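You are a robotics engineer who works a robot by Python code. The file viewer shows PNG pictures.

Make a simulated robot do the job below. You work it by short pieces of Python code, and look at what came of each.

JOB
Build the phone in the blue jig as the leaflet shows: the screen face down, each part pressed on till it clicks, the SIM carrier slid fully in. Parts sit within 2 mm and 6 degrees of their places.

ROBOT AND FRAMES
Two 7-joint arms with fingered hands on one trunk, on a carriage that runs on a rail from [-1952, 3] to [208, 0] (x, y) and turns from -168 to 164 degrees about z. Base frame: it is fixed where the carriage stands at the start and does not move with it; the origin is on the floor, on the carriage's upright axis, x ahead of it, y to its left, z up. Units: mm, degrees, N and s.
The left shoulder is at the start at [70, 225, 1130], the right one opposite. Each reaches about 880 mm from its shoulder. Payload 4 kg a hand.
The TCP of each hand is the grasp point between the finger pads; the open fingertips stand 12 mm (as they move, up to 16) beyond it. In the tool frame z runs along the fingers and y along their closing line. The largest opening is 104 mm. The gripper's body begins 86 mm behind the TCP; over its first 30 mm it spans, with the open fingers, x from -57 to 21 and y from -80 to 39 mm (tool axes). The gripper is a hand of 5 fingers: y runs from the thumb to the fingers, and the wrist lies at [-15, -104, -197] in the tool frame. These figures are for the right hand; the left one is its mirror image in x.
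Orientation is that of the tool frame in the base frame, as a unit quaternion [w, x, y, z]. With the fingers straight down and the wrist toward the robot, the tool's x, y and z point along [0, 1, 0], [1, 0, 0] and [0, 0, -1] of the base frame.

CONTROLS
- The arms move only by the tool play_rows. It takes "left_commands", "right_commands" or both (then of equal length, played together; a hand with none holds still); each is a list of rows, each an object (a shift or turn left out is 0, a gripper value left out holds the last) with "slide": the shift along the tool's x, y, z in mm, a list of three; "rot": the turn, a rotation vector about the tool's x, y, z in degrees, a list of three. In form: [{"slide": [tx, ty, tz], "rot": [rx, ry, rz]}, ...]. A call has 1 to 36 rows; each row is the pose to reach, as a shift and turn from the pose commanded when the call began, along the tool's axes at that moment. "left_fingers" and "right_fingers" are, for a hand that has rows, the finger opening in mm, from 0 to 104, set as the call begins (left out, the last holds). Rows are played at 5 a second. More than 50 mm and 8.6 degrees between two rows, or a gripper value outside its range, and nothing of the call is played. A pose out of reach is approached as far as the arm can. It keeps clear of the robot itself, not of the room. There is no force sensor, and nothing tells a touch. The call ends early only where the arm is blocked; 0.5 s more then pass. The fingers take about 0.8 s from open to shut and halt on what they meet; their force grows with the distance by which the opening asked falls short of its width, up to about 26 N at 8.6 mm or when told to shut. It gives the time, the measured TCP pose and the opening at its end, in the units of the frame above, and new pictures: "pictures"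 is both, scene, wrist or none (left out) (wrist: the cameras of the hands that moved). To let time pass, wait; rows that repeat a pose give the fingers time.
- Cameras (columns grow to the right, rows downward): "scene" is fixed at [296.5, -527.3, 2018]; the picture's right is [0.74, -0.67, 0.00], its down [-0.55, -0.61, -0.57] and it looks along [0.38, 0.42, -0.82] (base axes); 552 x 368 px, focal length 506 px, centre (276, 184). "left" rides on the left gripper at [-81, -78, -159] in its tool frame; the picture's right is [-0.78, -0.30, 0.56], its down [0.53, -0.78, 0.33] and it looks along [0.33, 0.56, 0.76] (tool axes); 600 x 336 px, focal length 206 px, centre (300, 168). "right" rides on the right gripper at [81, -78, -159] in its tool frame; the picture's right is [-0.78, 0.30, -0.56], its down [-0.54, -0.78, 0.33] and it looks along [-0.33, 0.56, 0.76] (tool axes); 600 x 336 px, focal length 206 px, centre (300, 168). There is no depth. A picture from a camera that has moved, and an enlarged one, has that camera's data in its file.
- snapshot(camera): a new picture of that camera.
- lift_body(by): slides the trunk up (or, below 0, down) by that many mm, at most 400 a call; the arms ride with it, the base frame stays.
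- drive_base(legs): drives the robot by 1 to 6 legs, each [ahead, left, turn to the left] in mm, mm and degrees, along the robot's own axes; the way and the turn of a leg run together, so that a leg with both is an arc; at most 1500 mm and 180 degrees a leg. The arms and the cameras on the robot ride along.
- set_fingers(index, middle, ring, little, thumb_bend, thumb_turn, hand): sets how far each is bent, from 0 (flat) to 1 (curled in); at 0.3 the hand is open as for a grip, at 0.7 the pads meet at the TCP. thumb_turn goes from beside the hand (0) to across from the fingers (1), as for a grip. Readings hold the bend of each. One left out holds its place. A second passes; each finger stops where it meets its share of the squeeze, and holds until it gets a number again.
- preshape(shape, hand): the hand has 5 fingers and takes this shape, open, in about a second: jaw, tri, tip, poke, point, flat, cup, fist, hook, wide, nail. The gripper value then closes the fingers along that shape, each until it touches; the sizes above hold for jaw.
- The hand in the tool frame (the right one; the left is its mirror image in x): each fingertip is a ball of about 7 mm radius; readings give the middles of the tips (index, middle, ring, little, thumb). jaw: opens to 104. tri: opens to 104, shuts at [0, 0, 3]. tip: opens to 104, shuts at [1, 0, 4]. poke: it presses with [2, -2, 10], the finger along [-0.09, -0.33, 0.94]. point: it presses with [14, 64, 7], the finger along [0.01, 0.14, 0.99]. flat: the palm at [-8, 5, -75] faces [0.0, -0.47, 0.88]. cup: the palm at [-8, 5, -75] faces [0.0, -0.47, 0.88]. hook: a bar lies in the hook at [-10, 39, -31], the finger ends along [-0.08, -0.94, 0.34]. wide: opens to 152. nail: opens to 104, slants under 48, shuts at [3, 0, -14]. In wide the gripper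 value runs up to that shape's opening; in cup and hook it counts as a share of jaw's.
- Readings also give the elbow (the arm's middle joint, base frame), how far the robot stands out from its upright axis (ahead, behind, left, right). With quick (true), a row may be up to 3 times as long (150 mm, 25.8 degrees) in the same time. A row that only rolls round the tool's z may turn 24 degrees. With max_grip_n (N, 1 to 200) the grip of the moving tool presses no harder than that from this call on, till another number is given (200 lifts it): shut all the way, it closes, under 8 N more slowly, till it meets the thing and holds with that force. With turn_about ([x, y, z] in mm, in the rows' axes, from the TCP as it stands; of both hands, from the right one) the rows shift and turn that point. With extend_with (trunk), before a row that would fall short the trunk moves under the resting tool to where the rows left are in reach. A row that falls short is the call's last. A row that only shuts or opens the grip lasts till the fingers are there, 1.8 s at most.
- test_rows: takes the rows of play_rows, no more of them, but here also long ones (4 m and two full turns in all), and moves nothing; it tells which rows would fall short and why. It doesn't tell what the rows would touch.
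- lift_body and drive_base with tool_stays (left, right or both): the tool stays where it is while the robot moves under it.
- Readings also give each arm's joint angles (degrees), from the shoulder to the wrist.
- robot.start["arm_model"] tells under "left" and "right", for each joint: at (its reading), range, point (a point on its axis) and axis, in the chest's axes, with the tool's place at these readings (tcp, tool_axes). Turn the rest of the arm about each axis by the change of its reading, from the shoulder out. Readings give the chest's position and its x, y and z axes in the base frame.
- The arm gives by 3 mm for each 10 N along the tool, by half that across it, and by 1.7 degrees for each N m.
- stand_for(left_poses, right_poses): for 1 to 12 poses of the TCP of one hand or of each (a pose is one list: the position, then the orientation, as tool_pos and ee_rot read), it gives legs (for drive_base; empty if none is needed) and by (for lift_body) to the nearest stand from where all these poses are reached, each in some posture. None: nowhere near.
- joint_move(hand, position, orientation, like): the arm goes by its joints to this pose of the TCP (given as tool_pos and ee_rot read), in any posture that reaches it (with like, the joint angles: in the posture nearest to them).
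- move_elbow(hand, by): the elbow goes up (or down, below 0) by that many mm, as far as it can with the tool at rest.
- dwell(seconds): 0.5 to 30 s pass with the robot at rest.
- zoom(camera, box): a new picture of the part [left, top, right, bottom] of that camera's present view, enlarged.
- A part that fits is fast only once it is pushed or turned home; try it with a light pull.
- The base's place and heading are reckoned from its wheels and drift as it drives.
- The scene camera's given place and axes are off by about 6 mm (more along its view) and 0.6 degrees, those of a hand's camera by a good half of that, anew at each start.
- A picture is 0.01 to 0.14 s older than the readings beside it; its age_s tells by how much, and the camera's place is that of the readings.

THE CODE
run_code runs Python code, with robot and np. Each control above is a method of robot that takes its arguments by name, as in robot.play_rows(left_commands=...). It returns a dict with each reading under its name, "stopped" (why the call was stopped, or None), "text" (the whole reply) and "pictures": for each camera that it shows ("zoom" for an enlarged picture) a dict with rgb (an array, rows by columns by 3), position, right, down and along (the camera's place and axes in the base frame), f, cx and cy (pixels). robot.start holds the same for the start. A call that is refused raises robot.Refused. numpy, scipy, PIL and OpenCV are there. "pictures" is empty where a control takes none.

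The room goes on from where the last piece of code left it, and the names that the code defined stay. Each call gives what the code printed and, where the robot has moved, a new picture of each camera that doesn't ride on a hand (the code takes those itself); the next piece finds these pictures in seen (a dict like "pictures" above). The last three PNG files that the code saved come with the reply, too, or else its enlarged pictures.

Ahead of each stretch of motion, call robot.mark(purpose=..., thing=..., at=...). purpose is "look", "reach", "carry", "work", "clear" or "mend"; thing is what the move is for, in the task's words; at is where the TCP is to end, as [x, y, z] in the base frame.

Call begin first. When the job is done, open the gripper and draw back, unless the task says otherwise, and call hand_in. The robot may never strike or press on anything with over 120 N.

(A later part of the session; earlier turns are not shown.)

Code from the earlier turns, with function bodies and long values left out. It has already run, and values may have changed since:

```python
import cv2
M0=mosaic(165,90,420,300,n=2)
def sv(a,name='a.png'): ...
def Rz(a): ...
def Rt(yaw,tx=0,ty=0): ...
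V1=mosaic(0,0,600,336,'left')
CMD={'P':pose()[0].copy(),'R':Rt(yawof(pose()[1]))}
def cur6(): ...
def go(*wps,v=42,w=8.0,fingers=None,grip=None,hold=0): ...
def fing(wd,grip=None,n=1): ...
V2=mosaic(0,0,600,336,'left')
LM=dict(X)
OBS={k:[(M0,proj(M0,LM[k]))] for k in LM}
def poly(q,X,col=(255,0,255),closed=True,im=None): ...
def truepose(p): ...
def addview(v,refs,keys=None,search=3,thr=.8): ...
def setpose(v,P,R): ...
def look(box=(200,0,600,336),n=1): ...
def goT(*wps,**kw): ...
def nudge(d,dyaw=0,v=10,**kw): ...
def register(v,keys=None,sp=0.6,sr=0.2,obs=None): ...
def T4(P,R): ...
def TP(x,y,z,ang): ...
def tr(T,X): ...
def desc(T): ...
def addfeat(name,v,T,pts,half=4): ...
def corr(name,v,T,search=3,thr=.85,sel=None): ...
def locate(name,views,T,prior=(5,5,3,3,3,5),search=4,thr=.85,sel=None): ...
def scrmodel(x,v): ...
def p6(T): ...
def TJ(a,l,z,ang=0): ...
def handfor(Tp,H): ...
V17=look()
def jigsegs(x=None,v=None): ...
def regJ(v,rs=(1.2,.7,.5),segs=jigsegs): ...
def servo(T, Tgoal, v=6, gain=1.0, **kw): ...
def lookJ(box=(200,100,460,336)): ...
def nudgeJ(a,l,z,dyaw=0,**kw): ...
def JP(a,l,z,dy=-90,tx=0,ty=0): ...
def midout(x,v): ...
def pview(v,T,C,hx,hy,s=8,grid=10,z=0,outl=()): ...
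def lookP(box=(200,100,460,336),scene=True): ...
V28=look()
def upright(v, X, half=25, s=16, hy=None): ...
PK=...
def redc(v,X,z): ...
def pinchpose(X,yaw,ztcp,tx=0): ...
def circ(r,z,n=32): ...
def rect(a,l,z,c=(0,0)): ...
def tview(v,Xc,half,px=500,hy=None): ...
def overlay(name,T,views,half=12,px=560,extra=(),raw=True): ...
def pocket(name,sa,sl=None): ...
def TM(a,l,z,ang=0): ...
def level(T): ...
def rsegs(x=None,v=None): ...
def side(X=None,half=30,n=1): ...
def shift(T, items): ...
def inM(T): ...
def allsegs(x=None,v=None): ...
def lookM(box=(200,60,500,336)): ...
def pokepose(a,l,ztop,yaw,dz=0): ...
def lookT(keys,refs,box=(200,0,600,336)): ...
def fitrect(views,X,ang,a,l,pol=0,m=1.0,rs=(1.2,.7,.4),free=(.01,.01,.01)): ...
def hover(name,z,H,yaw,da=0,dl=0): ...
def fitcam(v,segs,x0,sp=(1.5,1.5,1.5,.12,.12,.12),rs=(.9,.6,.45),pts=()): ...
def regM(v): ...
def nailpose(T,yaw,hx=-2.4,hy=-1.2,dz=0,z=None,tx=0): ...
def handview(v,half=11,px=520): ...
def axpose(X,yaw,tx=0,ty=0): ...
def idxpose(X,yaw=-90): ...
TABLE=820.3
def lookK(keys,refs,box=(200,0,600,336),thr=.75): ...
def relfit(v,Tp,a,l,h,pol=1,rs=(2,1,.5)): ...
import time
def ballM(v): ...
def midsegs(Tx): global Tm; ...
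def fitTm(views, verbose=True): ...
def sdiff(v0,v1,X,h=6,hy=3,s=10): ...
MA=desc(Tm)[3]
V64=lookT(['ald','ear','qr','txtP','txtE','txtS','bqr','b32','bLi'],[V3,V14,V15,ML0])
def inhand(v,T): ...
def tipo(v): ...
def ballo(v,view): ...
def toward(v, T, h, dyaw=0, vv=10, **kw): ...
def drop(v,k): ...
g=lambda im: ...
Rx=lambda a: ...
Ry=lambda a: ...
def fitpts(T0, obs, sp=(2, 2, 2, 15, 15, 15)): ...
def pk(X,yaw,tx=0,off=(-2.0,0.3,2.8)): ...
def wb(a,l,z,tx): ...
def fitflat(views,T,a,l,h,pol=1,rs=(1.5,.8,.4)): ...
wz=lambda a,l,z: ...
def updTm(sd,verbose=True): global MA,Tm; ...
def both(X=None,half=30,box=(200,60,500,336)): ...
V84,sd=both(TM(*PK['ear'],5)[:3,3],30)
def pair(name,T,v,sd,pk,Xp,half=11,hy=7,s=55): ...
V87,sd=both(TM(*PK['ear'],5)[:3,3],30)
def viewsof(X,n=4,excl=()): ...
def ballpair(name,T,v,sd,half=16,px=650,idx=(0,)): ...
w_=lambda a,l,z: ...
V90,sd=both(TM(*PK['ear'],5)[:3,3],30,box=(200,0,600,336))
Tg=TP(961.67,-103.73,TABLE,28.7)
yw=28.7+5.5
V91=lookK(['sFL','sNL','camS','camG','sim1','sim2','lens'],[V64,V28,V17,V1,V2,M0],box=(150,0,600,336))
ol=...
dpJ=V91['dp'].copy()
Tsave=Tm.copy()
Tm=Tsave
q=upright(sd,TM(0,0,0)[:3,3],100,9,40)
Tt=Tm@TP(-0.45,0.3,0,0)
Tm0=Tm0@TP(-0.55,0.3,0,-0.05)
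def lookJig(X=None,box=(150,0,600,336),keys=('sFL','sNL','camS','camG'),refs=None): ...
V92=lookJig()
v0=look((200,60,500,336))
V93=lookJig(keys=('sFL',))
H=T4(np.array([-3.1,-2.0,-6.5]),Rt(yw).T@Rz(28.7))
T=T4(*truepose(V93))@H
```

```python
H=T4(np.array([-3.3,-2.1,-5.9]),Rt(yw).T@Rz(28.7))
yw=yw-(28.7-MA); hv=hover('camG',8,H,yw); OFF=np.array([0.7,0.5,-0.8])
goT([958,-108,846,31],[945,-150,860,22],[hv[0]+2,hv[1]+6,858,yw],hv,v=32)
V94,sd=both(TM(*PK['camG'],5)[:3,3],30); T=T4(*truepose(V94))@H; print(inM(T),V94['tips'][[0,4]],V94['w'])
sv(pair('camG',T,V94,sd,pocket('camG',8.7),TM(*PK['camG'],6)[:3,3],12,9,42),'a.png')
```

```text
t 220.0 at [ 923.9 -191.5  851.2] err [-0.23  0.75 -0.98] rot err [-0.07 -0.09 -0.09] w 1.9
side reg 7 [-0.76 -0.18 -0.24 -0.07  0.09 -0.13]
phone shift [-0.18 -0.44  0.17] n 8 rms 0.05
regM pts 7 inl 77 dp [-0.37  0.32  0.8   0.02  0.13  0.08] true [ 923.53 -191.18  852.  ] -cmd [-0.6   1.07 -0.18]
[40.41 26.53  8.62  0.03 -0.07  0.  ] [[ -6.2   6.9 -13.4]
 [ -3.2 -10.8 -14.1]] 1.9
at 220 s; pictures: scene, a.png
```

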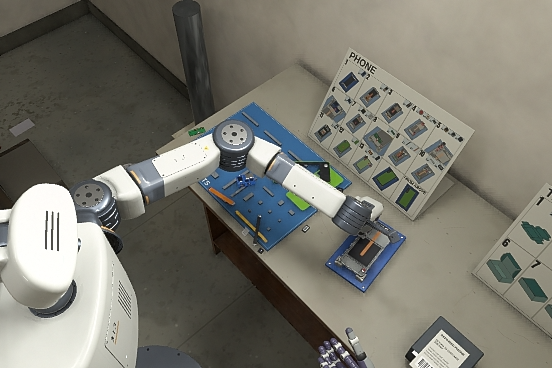

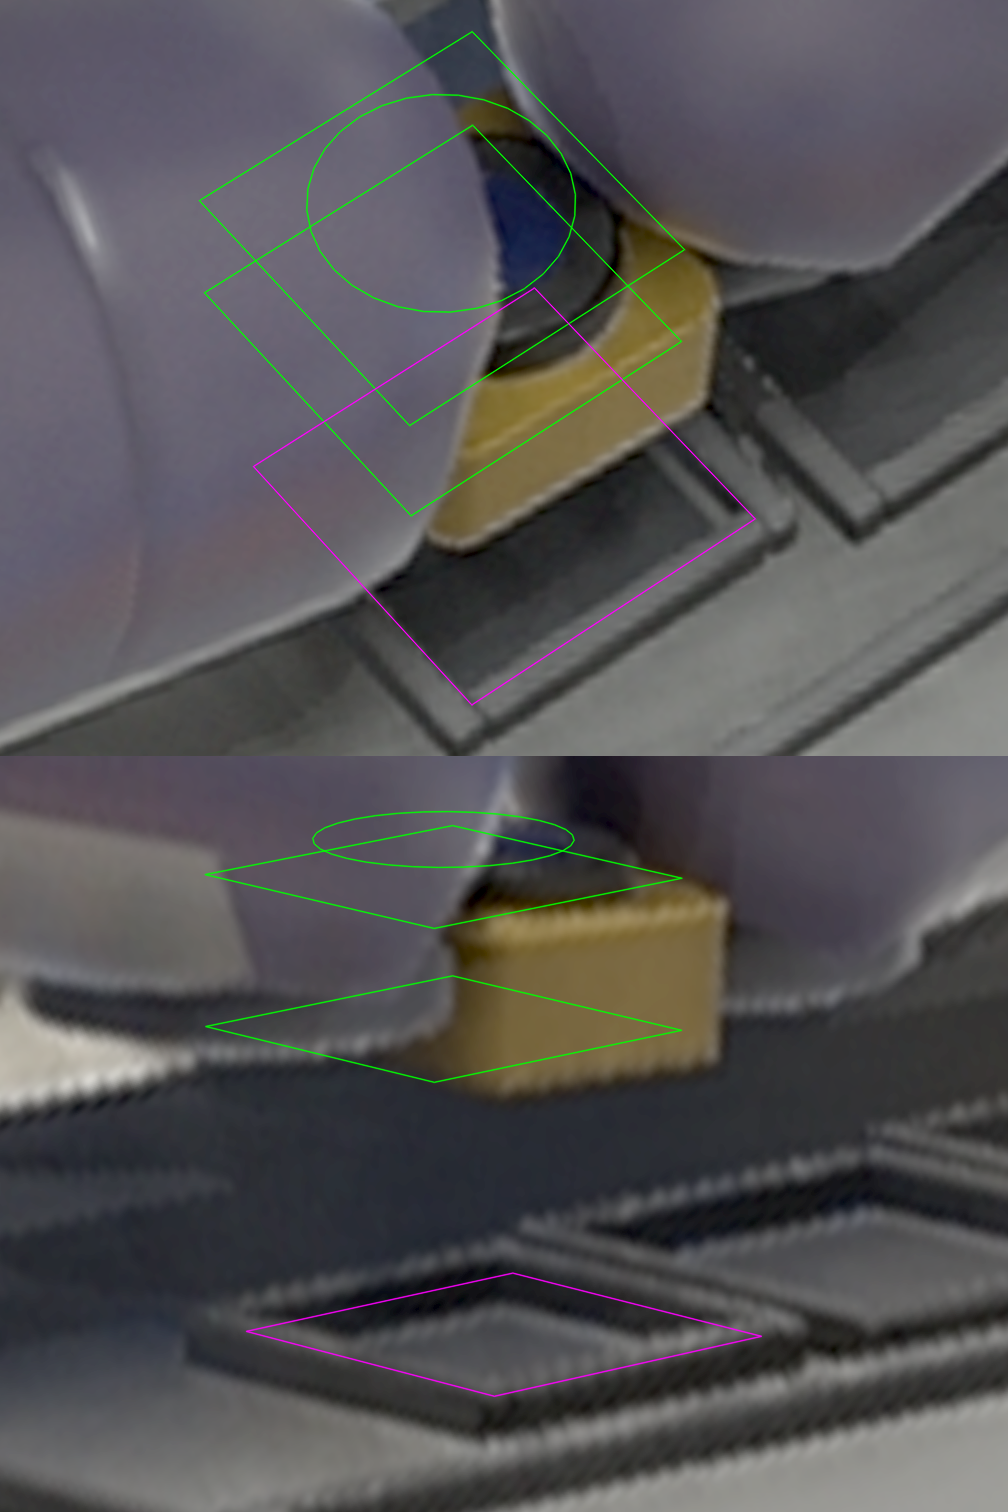

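```python
Xp=TM(*PK['camG'],6)[:3,3]; qa=upright(V94,Xp,12,42,9); qb=upright(sd,Xp,12,42,9)
obs=[(qa,[3.8,-3.8,3.7],(719,290),.2),(qa,[3.8,-3.8,0],(711,405),.2),(qa,[-3.8,-3.8,0],(458,550),.2),(qa,[0,0,4.6],(484,243),.3),
     (qb,[3.8,-3.8,3.7],(727,156),.2),(qb,[3.8,-3.8,0],(722,302),.2),(qb,[-3.8,-3.8,0],(492,345),.3),(qb,[-3.8,-3.8,3.7],(485,192),.4)]
T2=fitpts(T,obs,sp=(2,2,2,6,6,6)); print(inM(T2))
sv(pair('camG',T2,V94,sd,pocket('camG',8.7),Xp,12,9,42),'a.png')
```

```text
res [ 0.2  0.7  0.6 -1.1  0.1  0.2  0.5  0.3 -0.7 -0.4 -0.2  0.6 -0.6 -0.2 -0.  -0.4]
[40.56 24.92  8.05 -0.36  2.62 -2.89]
at 220 s; pictures: a.png
```

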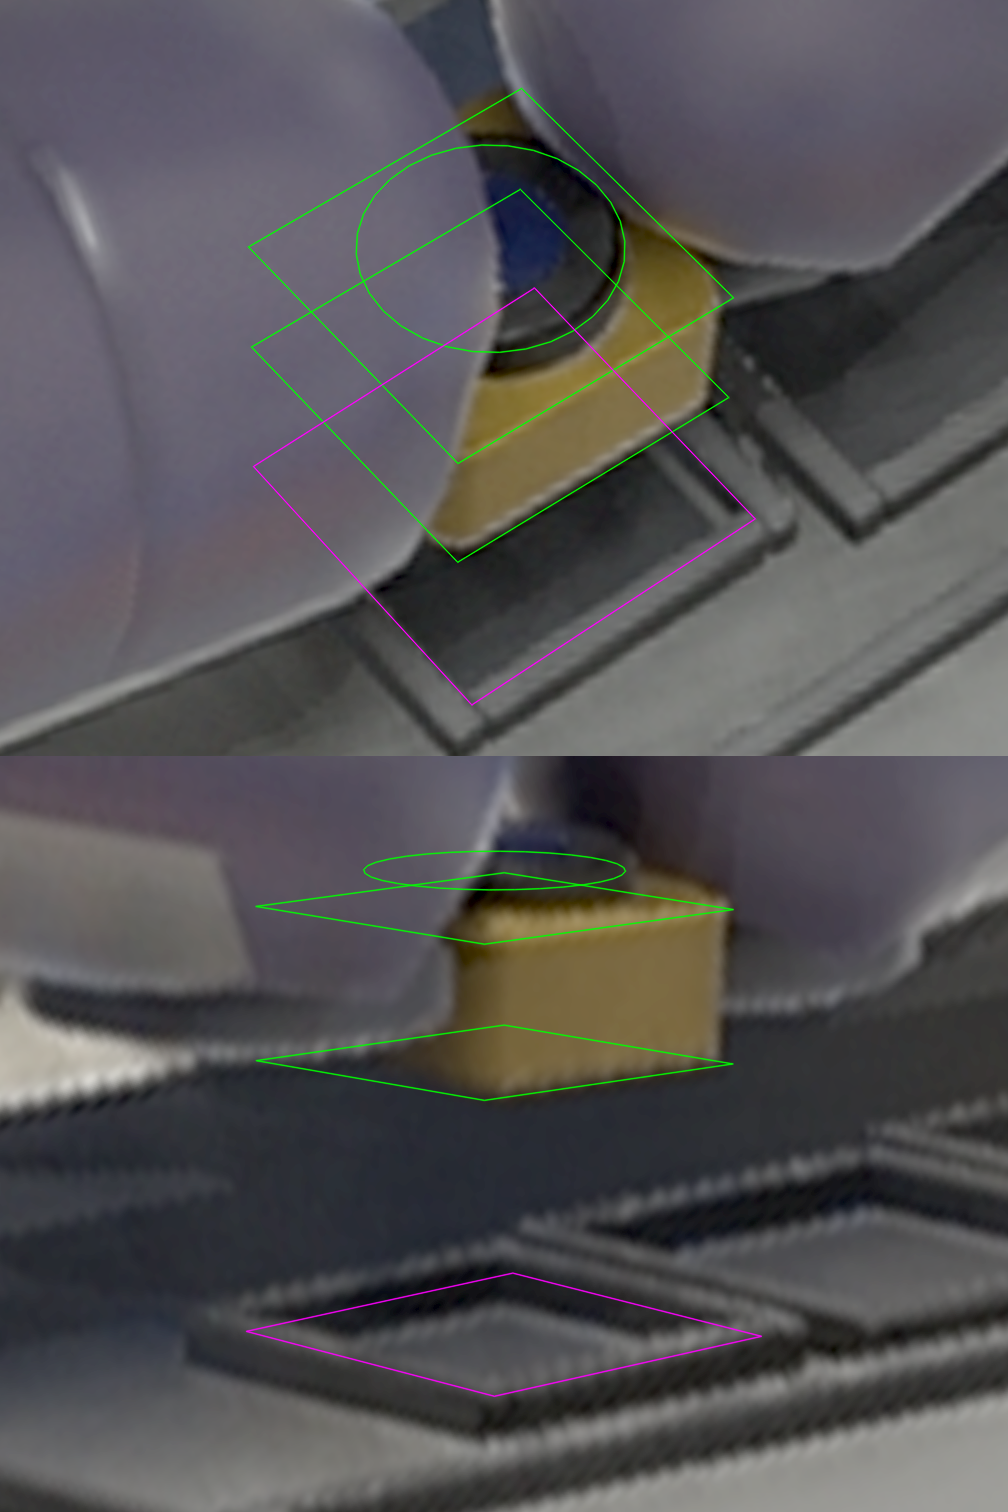

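```python
H=inhand(V94,T2)
c=cur6(); RJ=Rz(MA); w_=lambda a,l,z:list(c+np.r_[RJ@np.array([a,l,z],float),0,0,0])
go(w_(0.8,0.9,-3.5),w_(0.8,0.9,-6.0),v=15)
V95,sd=both(TM(*PK['camG'],5)[:3,3],30); T=T4(*truepose(V95))@H; print(inM(T),V95['tips'][[0,4]],V95['w'])
sv(pair('camG',T,V95,sd,pocket('camG',8.7),TM(*PK['camG'],3)[:3,3],12,8,42),'a.png')
```

```text
t 220.7 at [ 925.4 -191.3  845.9] err [ 0.61 -0.06 -0.28] rot err [-0.16 -0.02 -0.09] w 1.9
side reg 7 [-0.78  0.09 -0.32 -0.07  0.1  -0.14]
phone shift [-0.18 -0.54  0.17] n 7 rms 0.05
regM pts 8 inl 75 dp [-0.73  0.26 -0.01 -0.04  0.12  0.12] true [ 924.67 -191.04  845.89] -cmd [-0.12  0.2  -0.28]
[41.74 25.    1.96 -0.33  2.7  -3.03] [[ -6.2   6.9 -13.4]
 [ -3.2 -10.8 -14.1]] 1.9
at 221 s; pictures: scene, a.png
```

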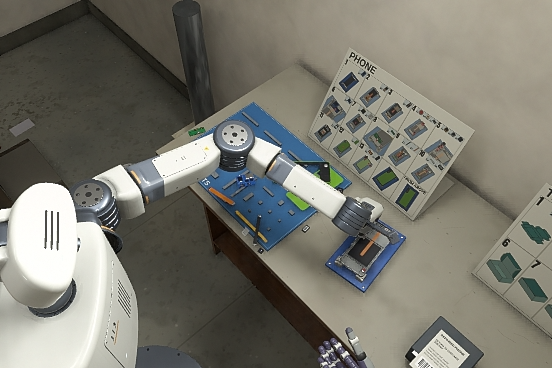

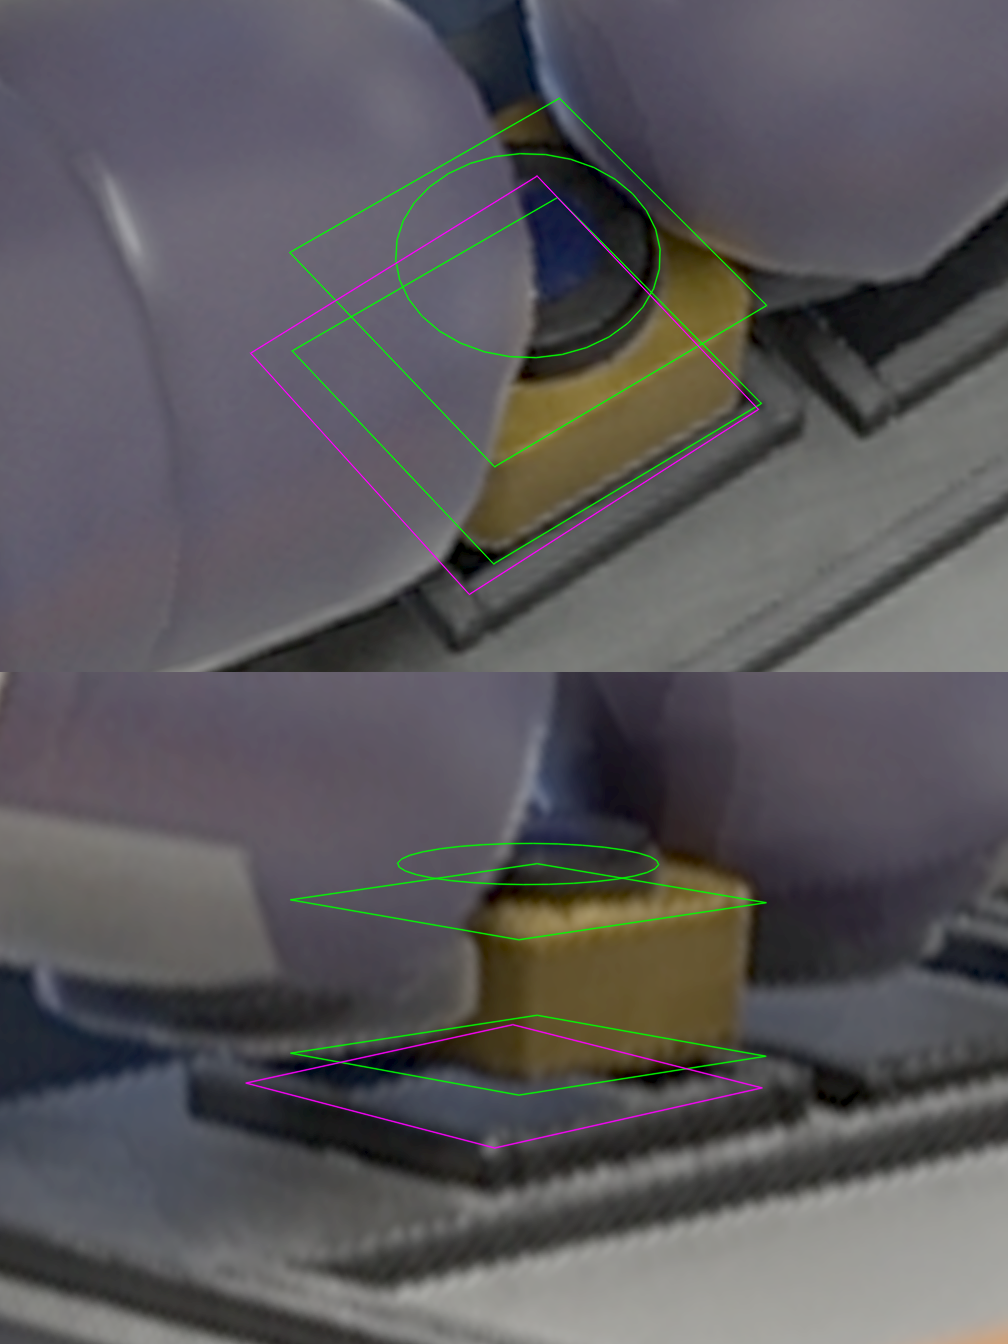

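```python
nudgeJ(-0.1,0.55,-0.4,v=4)
V96,sd=both(TM(*PK['camG'],5)[:3,3],30); T=T4(*truepose(V96))@H; print(inM(T),V96['tips'][[0,4]],V96['w'])
sv(pair('camG',T,V96,sd,pocket('camG',8.7),TM(*PK['camG'],3)[:3,3],12,7,40),'a.png')
```

```text
t 221.4 at [ 924.6 -190.3  845.2] err [-0.01  0.41 -0.58] rot err [-0.16 -0.02  0.07] w 1.9
side reg 7 [-0.89  0.07 -0.18 -0.07  0.09 -0.14]
phone shift [-0.23 -0.55  0.21] n 7 rms 0.05
regM pts 8 inl 74 dp [-0.76 -0.27  0.25 -0.04  0.09  0.02] true [ 923.84 -190.57  845.45] -cmd [-0.78  0.14 -0.33]
[41.05 25.58  1.51 -0.3   2.67 -3.04] [[ -6.2   6.9 -13.4]
 [ -3.2 -10.8 -14.1]] 1.9
at 221 s; pictures: scene, a.png
```

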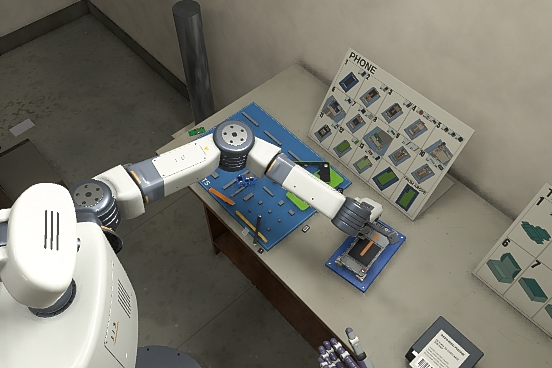

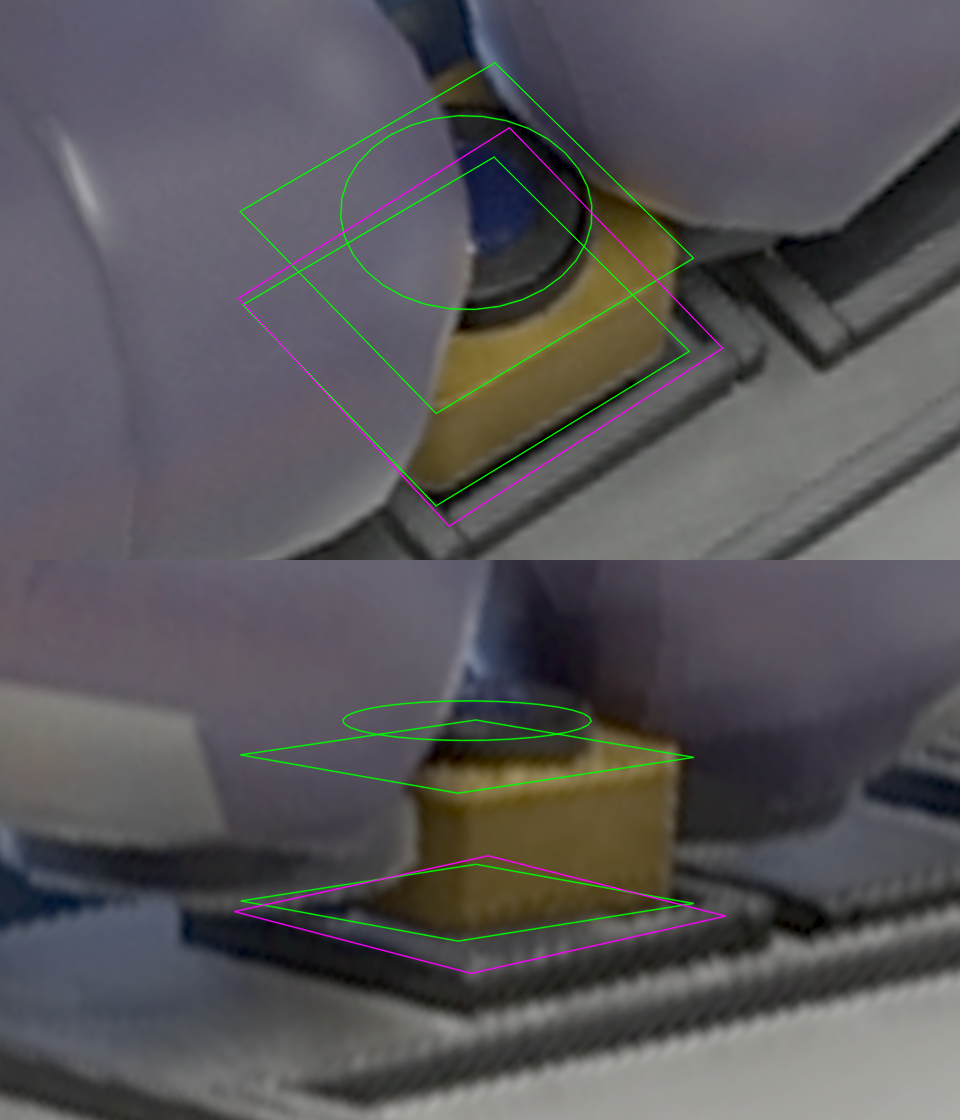

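```python
robot.mark(purpose='clear',thing='gold camera',at=list(CMD['P']+[0,0,15]))
fing(12.5)
V97,sd=both(TM(*PK['camG'],5)[:3,3],30); T=TM(*PK['camG'],1.1); SDg=sd
sv(pair('camG',T,V97,sd,pocket('camG',8.7),TM(*PK['camG'],3)[:3,3],12,7,40),'a.png')
```

```text
w 12.0 [[-2.4, 14.2, -13.2], [9.3, -4.6, -48.2], [25.3, -6.0, -58.3], [36.9, -8.4, -64.2], [-2.3, -13.7, -15.0]] [-0.11  0.31 -0.68]
side reg 7 [-0.87 -0.03 -0.12 -0.08  0.09 -0.14]
phone shift [-0.23 -0.53  0.21] n 6 rms 0.05
regM pts 7 inl 75 dp [-0.83 -0.01  0.01 -0.05  0.1   0.02] true [ 923.67 -190.41  845.11] -cmd [-0.95  0.3  -0.67]
at 223 s; pictures: scene, a.png
```

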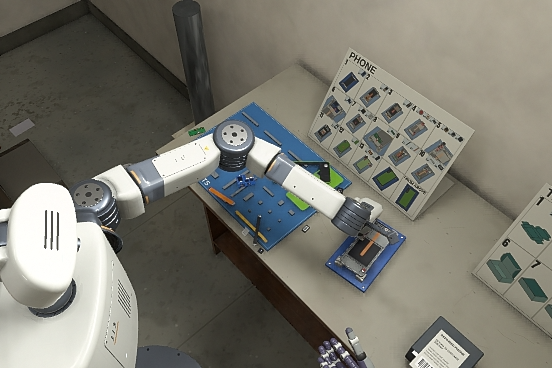

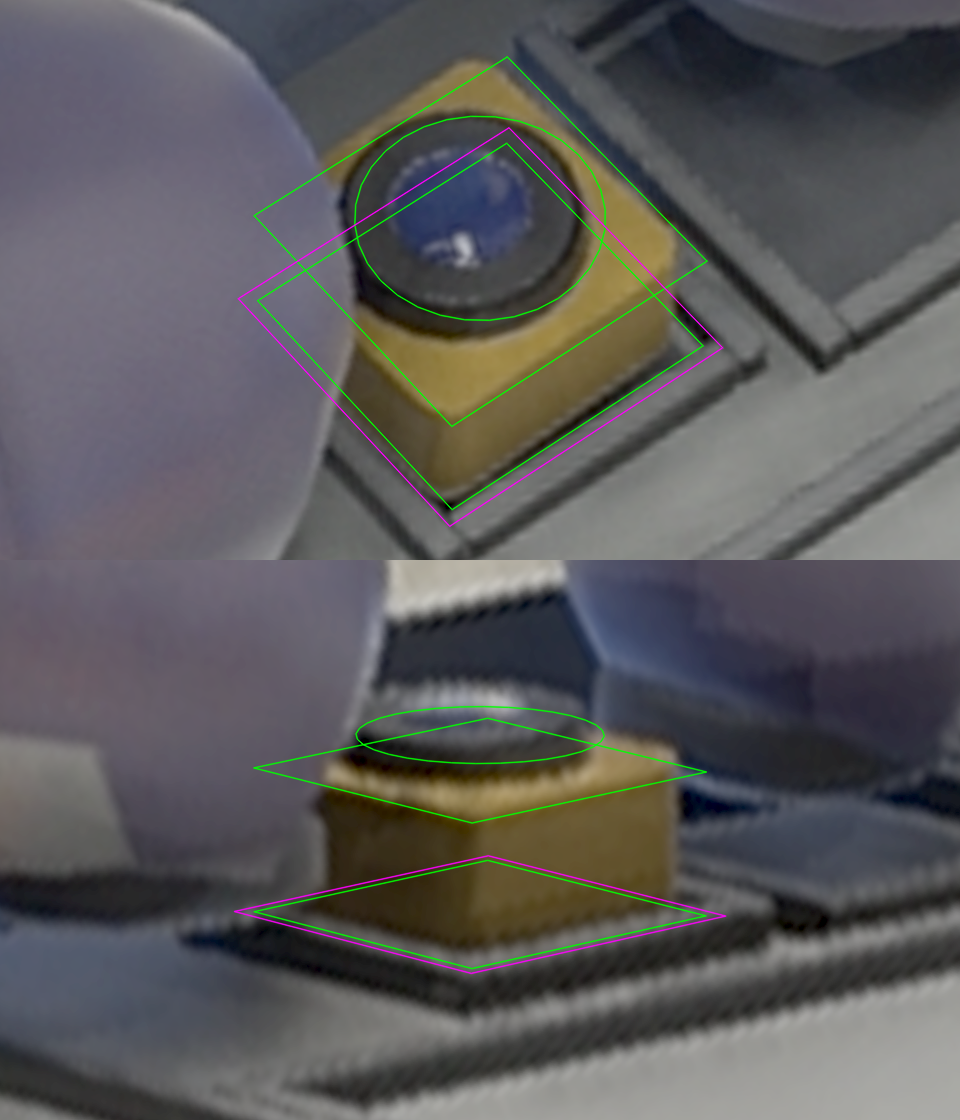

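```python
Ts=TP(924.6,-100.6,TABLE,-2.6); yw=-2.6-90+5.5
hv=nailpose(Ts,yw,-2.9,-1.5,9.5); OFF=np.array([0,0.0,0.3])
robot.mark(purpose='reach',thing='silver camera',at=nailpose(Ts,yw,-2.9,-1.5,1.8)[:3])
c=cur6()
goT([c[0],c[1]+1,860,c[3]],[925,-150,864,-35],[hv[0],hv[1]-4,850,yw],hv,v=40,w=8.4)
V98=lookJig(keys=('sFL','sNL','sNR','camS','sim1','sim2'),refs=[V64,V28,V17,V1,V2,M0]); print(desc(inhand(V98,Ts)),V98['tips'][[0,4]],V98['w'])
sv(np.hstack([g(overlay('camS',Ts,[V98],20,700,raw=False,extra=ballo(V98,V98))),cv2.resize(V98['rgb'],(937,700),interpolation=cv2.INTER_AREA)]),'a.png')
```

```text
t 226.3 at [ 927.4 -102.2  823.5] err [-0.17 -0.25  1.6 ] rot err [0.   0.   0.19] w 12.0
sNL 0.97 [-0.1 -1.6]; camS 0.84 [ 0.3 -0.7]; sim1 0.99 [ 0.3 -0.6]; sim2 0.96 [ 0.  -0.4]; 
reg n 4 dp [ 0.04  0.36 -0.67  0.02 -0.04 -0.12] rms 0.64 true [ 927.44 -101.84  822.83] -cmd [-0.13  0.11  0.93]
edges 60.84062344747473 [ 0.07  0.37 -0.64  0.01 -0.19 -0.12] true [ 927.47 -101.83  822.86] -cmd [-0.1   0.12  0.96]
[ -2.81  -1.38   2.55   5.57  -0.18 179.98] [[ -2.4  14.2 -13.2]
 [ -2.3 -13.7 -15. ]] 12.0
at 226 s; pictures: scene, a.png
```

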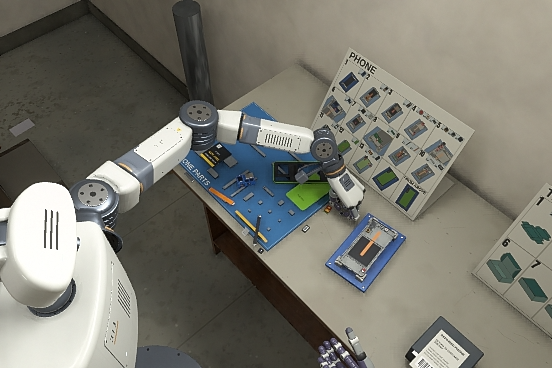

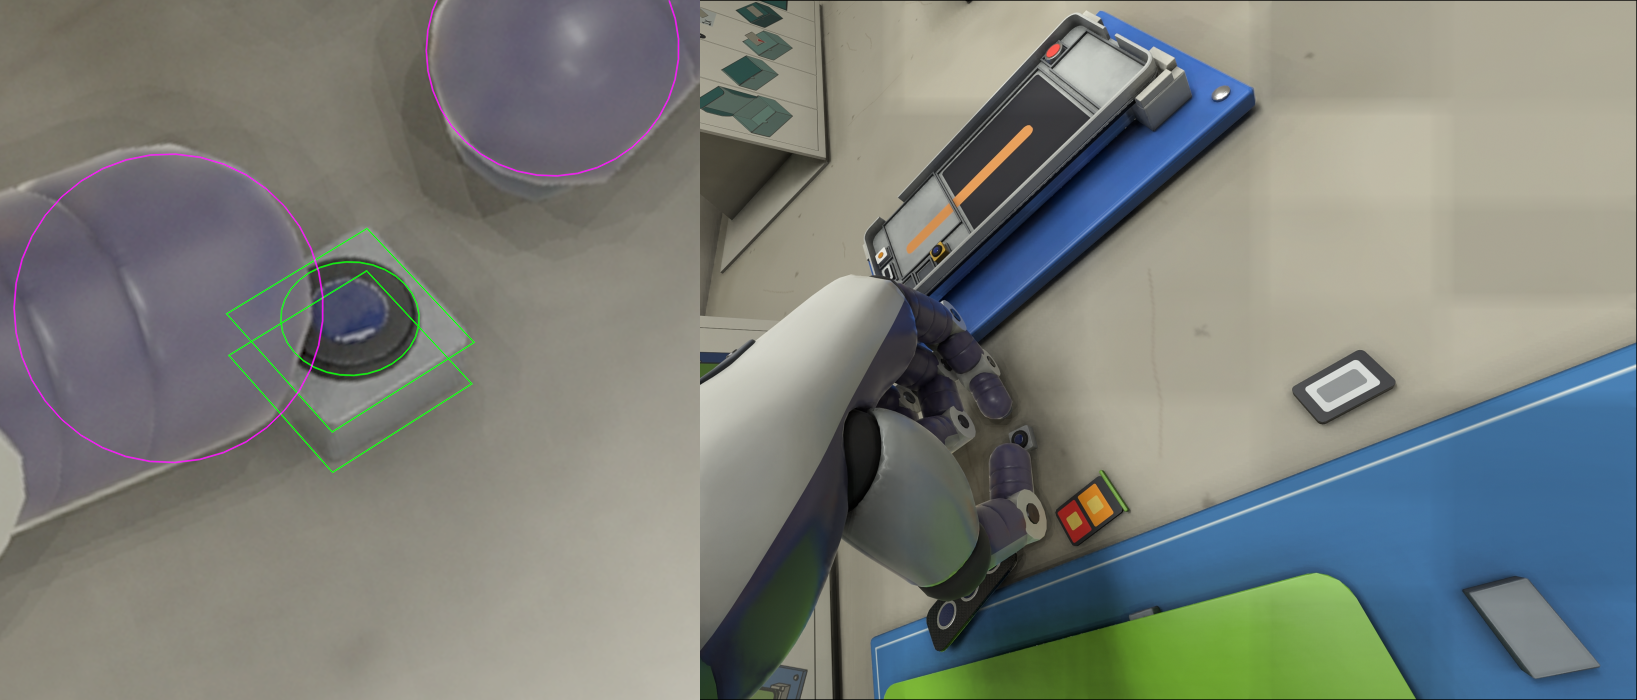

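```python
toward(V98,Ts,[-3.2,-1.2,-6.1],vv=12)
V99=lookJig(keys=('sNL','sNR','sim1','sim2'),refs=[V98,V64,V28,V17]); print(desc(inhand(V99,Ts)),V99['tips'][[0,4]],V99['w'])
sv(g(overlay('camS',Ts,[V99],18,700,raw=False,extra=ballo(V99,V99))),'a.png')
```

```text
move [ 0.41  0.2  -8.64]
t 226.9 at [ 928.6 -100.8  813.5] err [0.62 0.95 0.24] rot err [0.   0.   0.19] w 12.1
sNL 0.99 [ 0.1 -0.1]; sim1 0.98 [-0.2  0.1]; sim2 0.98 [-0.4  0.4]; 
reg n 3 dp [ 0.14 -0.22  0.17  0.03 -0.04 -0.12] rms 0.78 true [ 928.74 -101.02  813.67] -cmd [0.76 0.73 0.41]
edges 52.449532068636984 [ 0.18 -0.19  0.14  0.06 -0.1  -0.12] true [ 928.78 -100.99  813.64] -cmd [0.8  0.77 0.38]
[ -4.15  -0.61  -6.67   5.58  -0.1  179.94] [[ -2.4  14.2 -13.2]
 [ -2.3 -13.7 -15. ]] 12.1
at 227 s; pictures: scene, a.png
```

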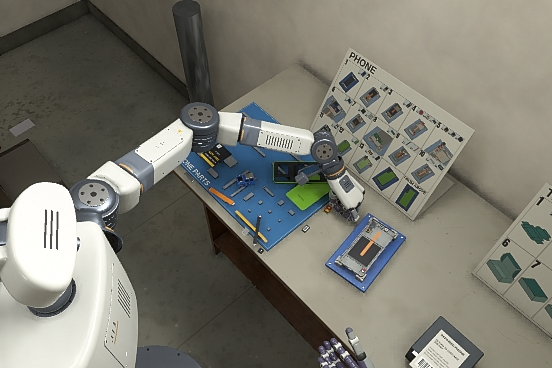

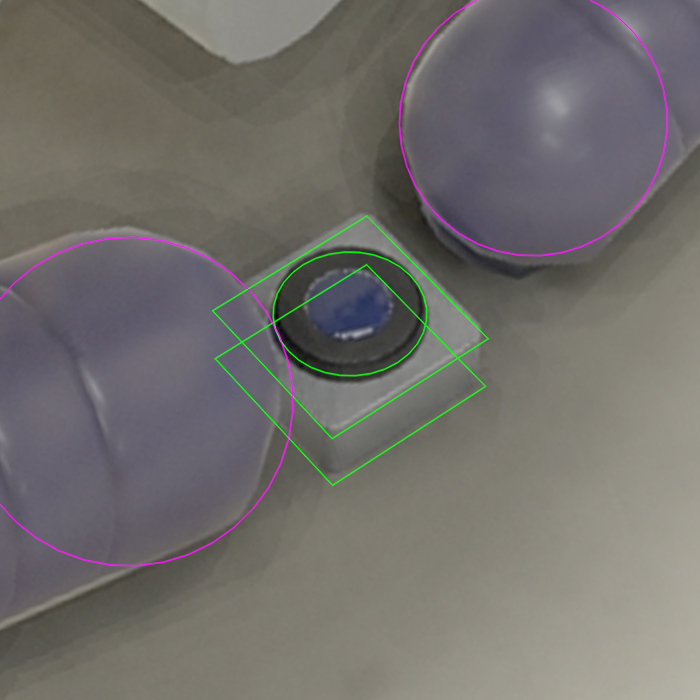

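```python
nudge(CMD['R']@np.array([-0.4,0.5,-0.7]),v=4)
fing(0,10)
V100=lookJig(keys=('sNL','sNR','sim1','sim2'),refs=[V98,V64,V28,V17]); print(desc(inhand(V100,Ts)),V100['tips'][[0,4]],V100['w'])
robot.mark(purpose='carry',thing='silver camera',at=list(TM(*PK['camS'],-2)[:3,3]))
nudge([0,0,11],v=22)
V101=lookJig(keys=('sNL','sNR','sim1','sim2'),refs=[V98,V64,V28,V17]); print(V101['tips'][[0,4]],V101['w'])
H=inhand(V100,Ts); T=T4(*truepose(V101))@H
sv(g(np.hstack([handview(V100,11,500),handview(V101,11,500),overlay('camS',T,[V101],11,500,raw=False)])),'a.png')
```

```text
t 227.5 at [ 928.5 -102.9  814.2] err [ 0.89 -0.63  0.24] rot err [0.   0.   0.19] w 12.0
w 4.5 [[-5.0, 8.5, -13.1], [8.5, -4.6, -54.4], [24.1, -6.4, -62.0], [36.4, -8.0, -66.8], [-3.2, -11.9, -14.8]] [ 0.19 -0.13  1.14]
sNL 1.00 [ 0.4 -0.9]; sim1 0.98 [ 0.1 -0.5]; sim2 0.98 [-0.1 -0.6]; 
reg n 3 dp [-0.16  0.57  0.09  0.02 -0.02 -0.14] rms 0.49 true [ 927.64 -101.83  815.19] -cmd [0.03 0.44 1.24]
edges 54.406079505166225 [-0.18  0.62  0.3   0.09 -0.19 -0.09] true [ 927.62 -101.78  815.4 ] -cmd [0.02 0.5  1.44]
[ -2.94  -1.34  -4.91   5.61  -0.19 179.9 ] [[ -5.    8.5 -13.1]
 [ -3.2 -11.9 -14.8]] 4.5
t 229.5 at [ 926.4 -103.3  824.6] err [-1.21 -1.03 -0.36] rot err [0.   0.   0.19] w 3.8
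sNL 1.00 [-0.2 -1.9]; sim1 0.99 [-0.2 -1.2]; sim2 0.99 [-0.4 -1. ]; 
reg n 3 dp [ 0.28  1.03 -0.3   0.03 -0.04 -0.17] rms 0.69 true [ 926.68 -102.27  824.3 ] -cmd [-0.93  0.   -0.66]
edges 51.69903118296848 [ 0.34  1.01 -0.3  -0.01 -0.22 -0.18] true [ 926.74 -102.29  824.3 ] -cmd [-0.87 -0.02 -0.65]
[[ -5.    8.5 -13.1]
 [ -3.2 -11.9 -14.8]] 3.8
at 230 s; pictures: scene, a.png
```

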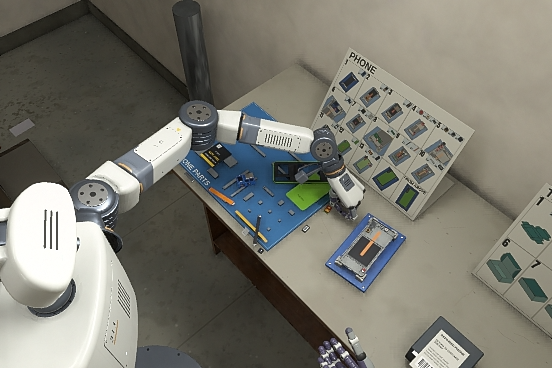

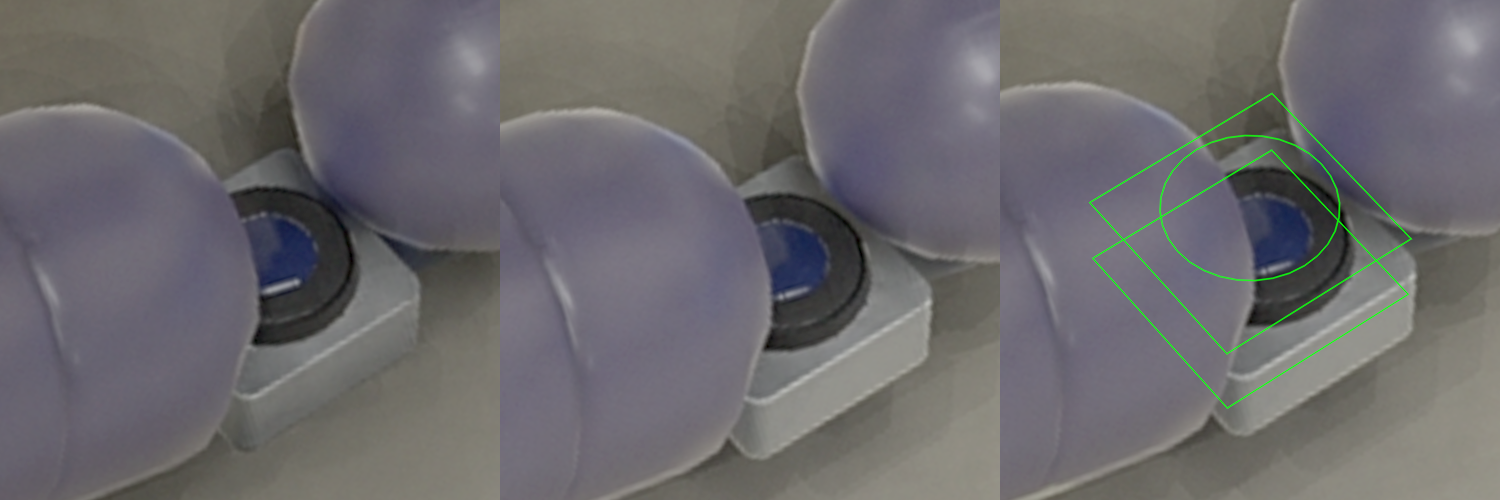

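```python
H=T4(np.array([-4.4,-1.9,-4.6]),H[:3,:3])
yw=yw+(MA+2.6); hv=hover('camS',7.5,H,yw); OFF=np.array([0,0,0.5])
goT([928,-104,848,-85],[935,-150,860,-80],[hv[0]-1,hv[1]+6,858,yw],hv,v=32)
V102,sd=both(TM(*PK['camS'],5)[:3,3],30); T=T4(*truepose(V102))@H; print(inM(T),V102['tips'][[0,4]],V102['w'])
Xp=TM(*PK['camS'],6)[:3,3]
sv(pair('camS',T,V102,sd,pocket('camS',10.7),Xp,13,9,40),'a.png')
```

```text
t 231.0 at [ 941.1 -194.6  850. ] err [ 0.53 -0.02 -1.65] rot err [ 0.1   0.13 -0.23] w 3.8
side reg 7 [-0.7  -0.29 -0.06 -0.07  0.1  -0.1 ]
phone shift [-0.24 -0.5   0.15] n 9 rms 0.05
regM pts 7 inl 85 dp [-0.31  0.29 -0.13 -0.06  0.09 -0.02] true [ 940.79 -194.31  849.87] -cmd [ 0.22  0.27 -1.78]
[54.31 25.97  5.24 -0.3   0.29  0.01] [[ -5.    8.5 -13.1]
 [ -3.2 -11.9 -14.8]] 3.8
at 231 s; pictures: scene, a.png
```

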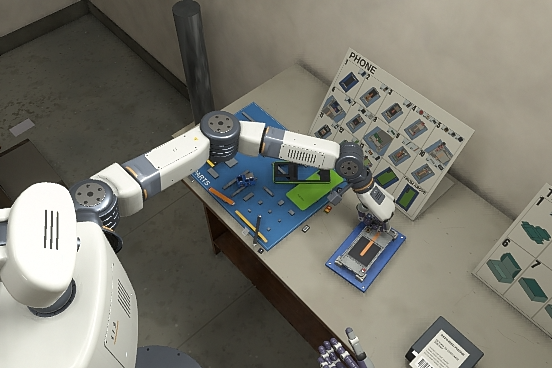

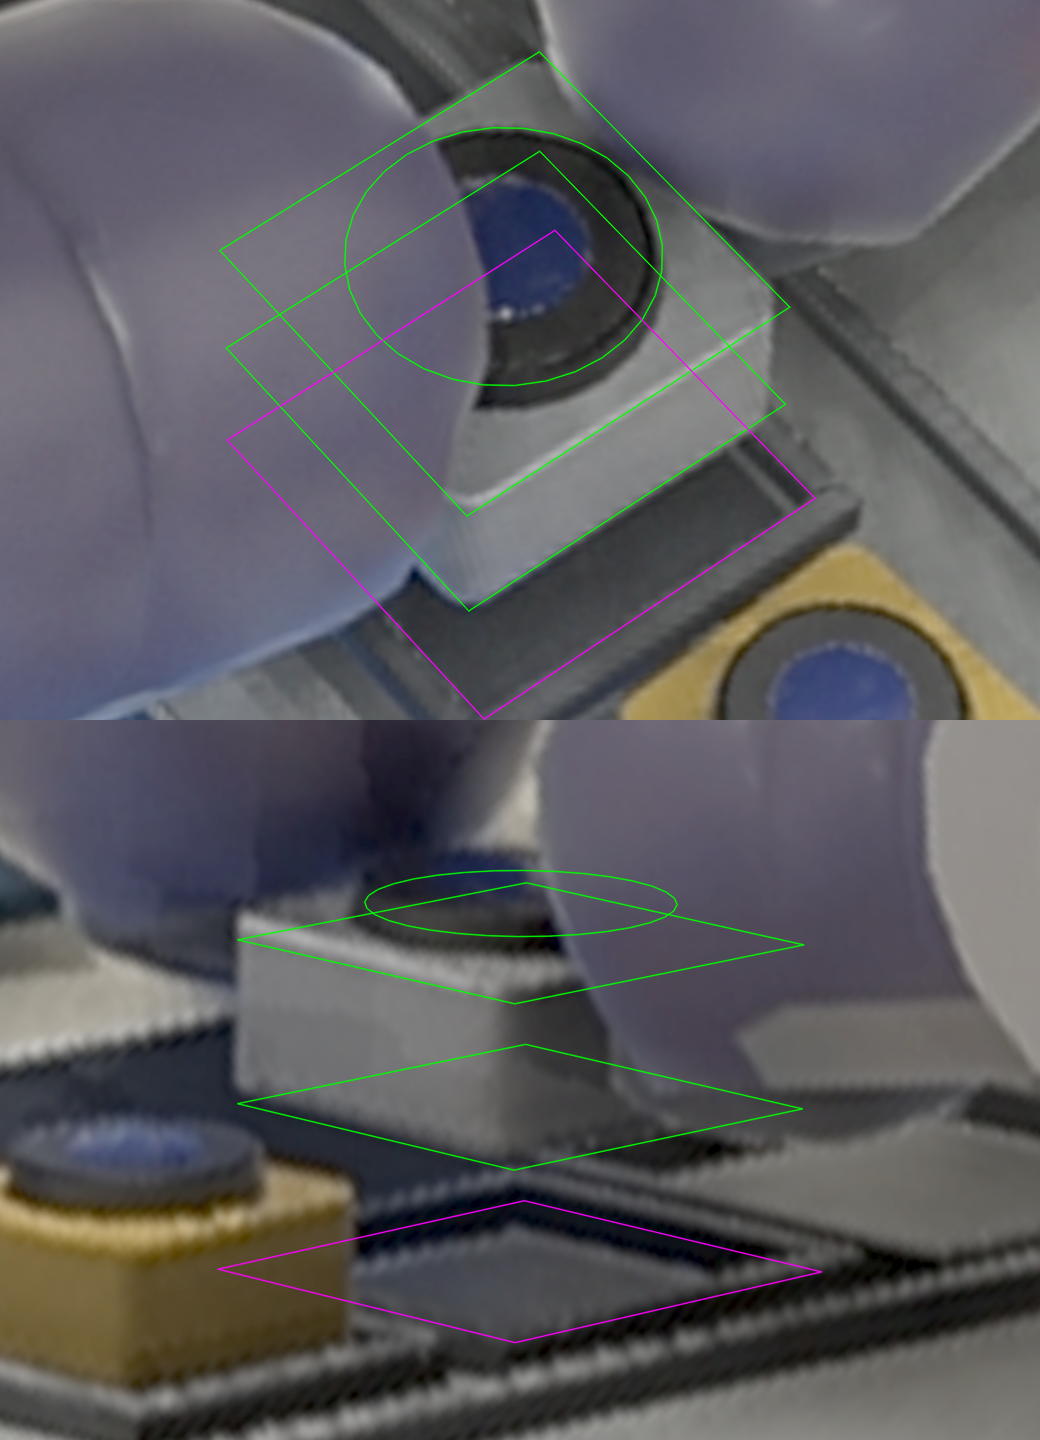

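```python
nudgeJ(-0.25,-0.3,-1.6,v=6)
V103,sd=both(TM(*PK['camS'],5)[:3,3],30); T=T4(*truepose(V103))@H; print(inM(T),V103['tips'][[0,4]],V103['w'])
sv(pair('camS',T,V103,sd,pocket('camS',10.7),TM(*PK['camS'],4.5)[:3,3],13,9,38),'a.png')
```

```text
t 231.6 at [ 939.4 -194.6  848.1] err [-0.97  0.31 -1.95] rot err [ 0.    0.   -0.23] w 3.8
side reg 7 [-0.78 -0.27 -0.06 -0.07  0.1  -0.1 ]
phone shift [-0.25 -0.5   0.15] n 9 rms 0.05
regM pts 7 inl 88 dp [ 0.07  0.03  0.59 -0.06  0.11 -0.03] true [ 939.47 -194.57  848.69] -cmd [-0.9   0.34 -1.36]
[52.98 25.92  4.05 -0.31  0.19 -0.1 ] [[ -5.    8.5 -13.1]
 [ -3.2 -11.9 -14.8]] 3.8
at 232 s; pictures: scene, a.png
```

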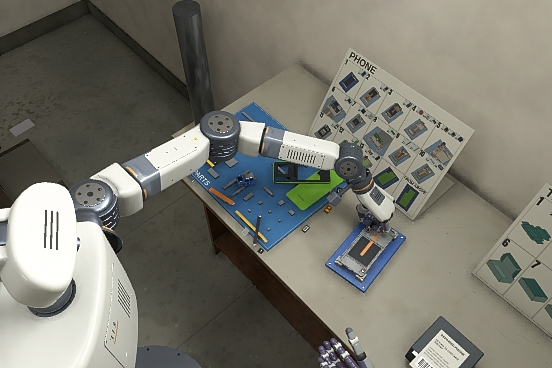

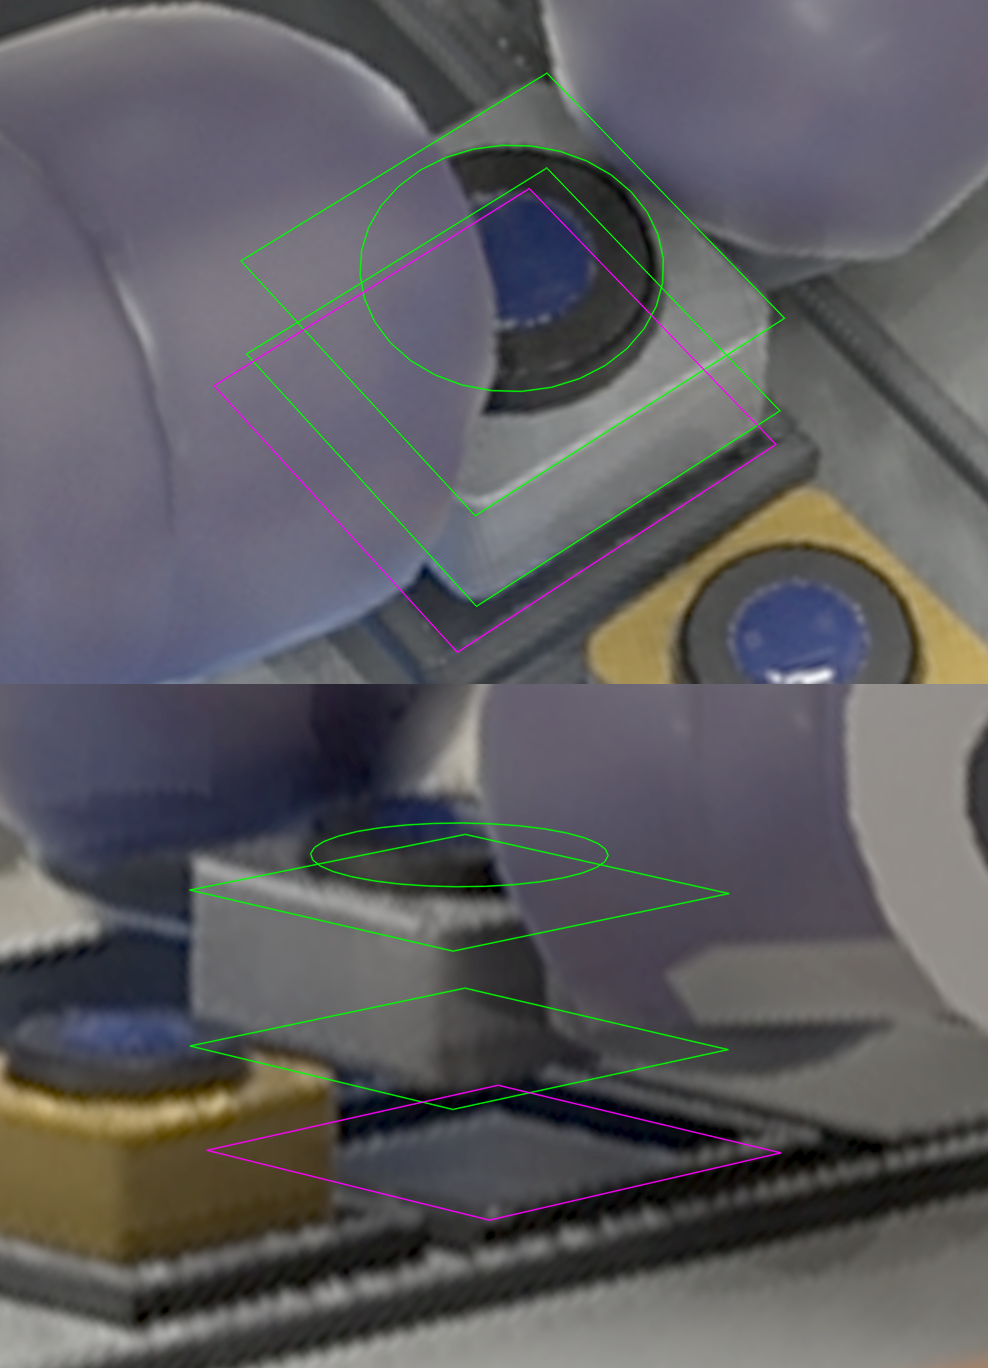

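```python
nudgeJ(0.5,-0.1,-0.2,v=4)
V104,sd=both(TM(*PK['camS'],5)[:3,3],30); T=T4(*truepose(V104))@H; print(inM(T),V104['tips'][[0,4]],V104['w'])
sv(pair('camS',T,V104,sd,pocket('camS',10.7),TM(*PK['camS'],4.5)[:3,3],13,9,34),'a.png')
```

```text
t 232.0 at [ 939.8 -196.2  848.8] err [-1.08 -1.26 -1.05] rot err [ 0.    0.   -0.23] w 3.8
side reg 7 [-0.84 -0.26 -0.08 -0.06  0.1  -0.11]
phone shift [-0.23 -0.5   0.14] n 9 rms 0.05
regM pts 7 inl 85 dp [ 0.35  1.33  0.24 -0.01 -0.   -0.02] true [ 940.15 -194.87  849.04] -cmd [-0.73  0.07 -0.81]
[53.57 25.52  4.38 -0.29  0.07 -0.07] [[ -5.    8.5 -13.1]
 [ -3.2 -11.9 -14.8]] 3.8
at 232 s; pictures: scene, a.png
```

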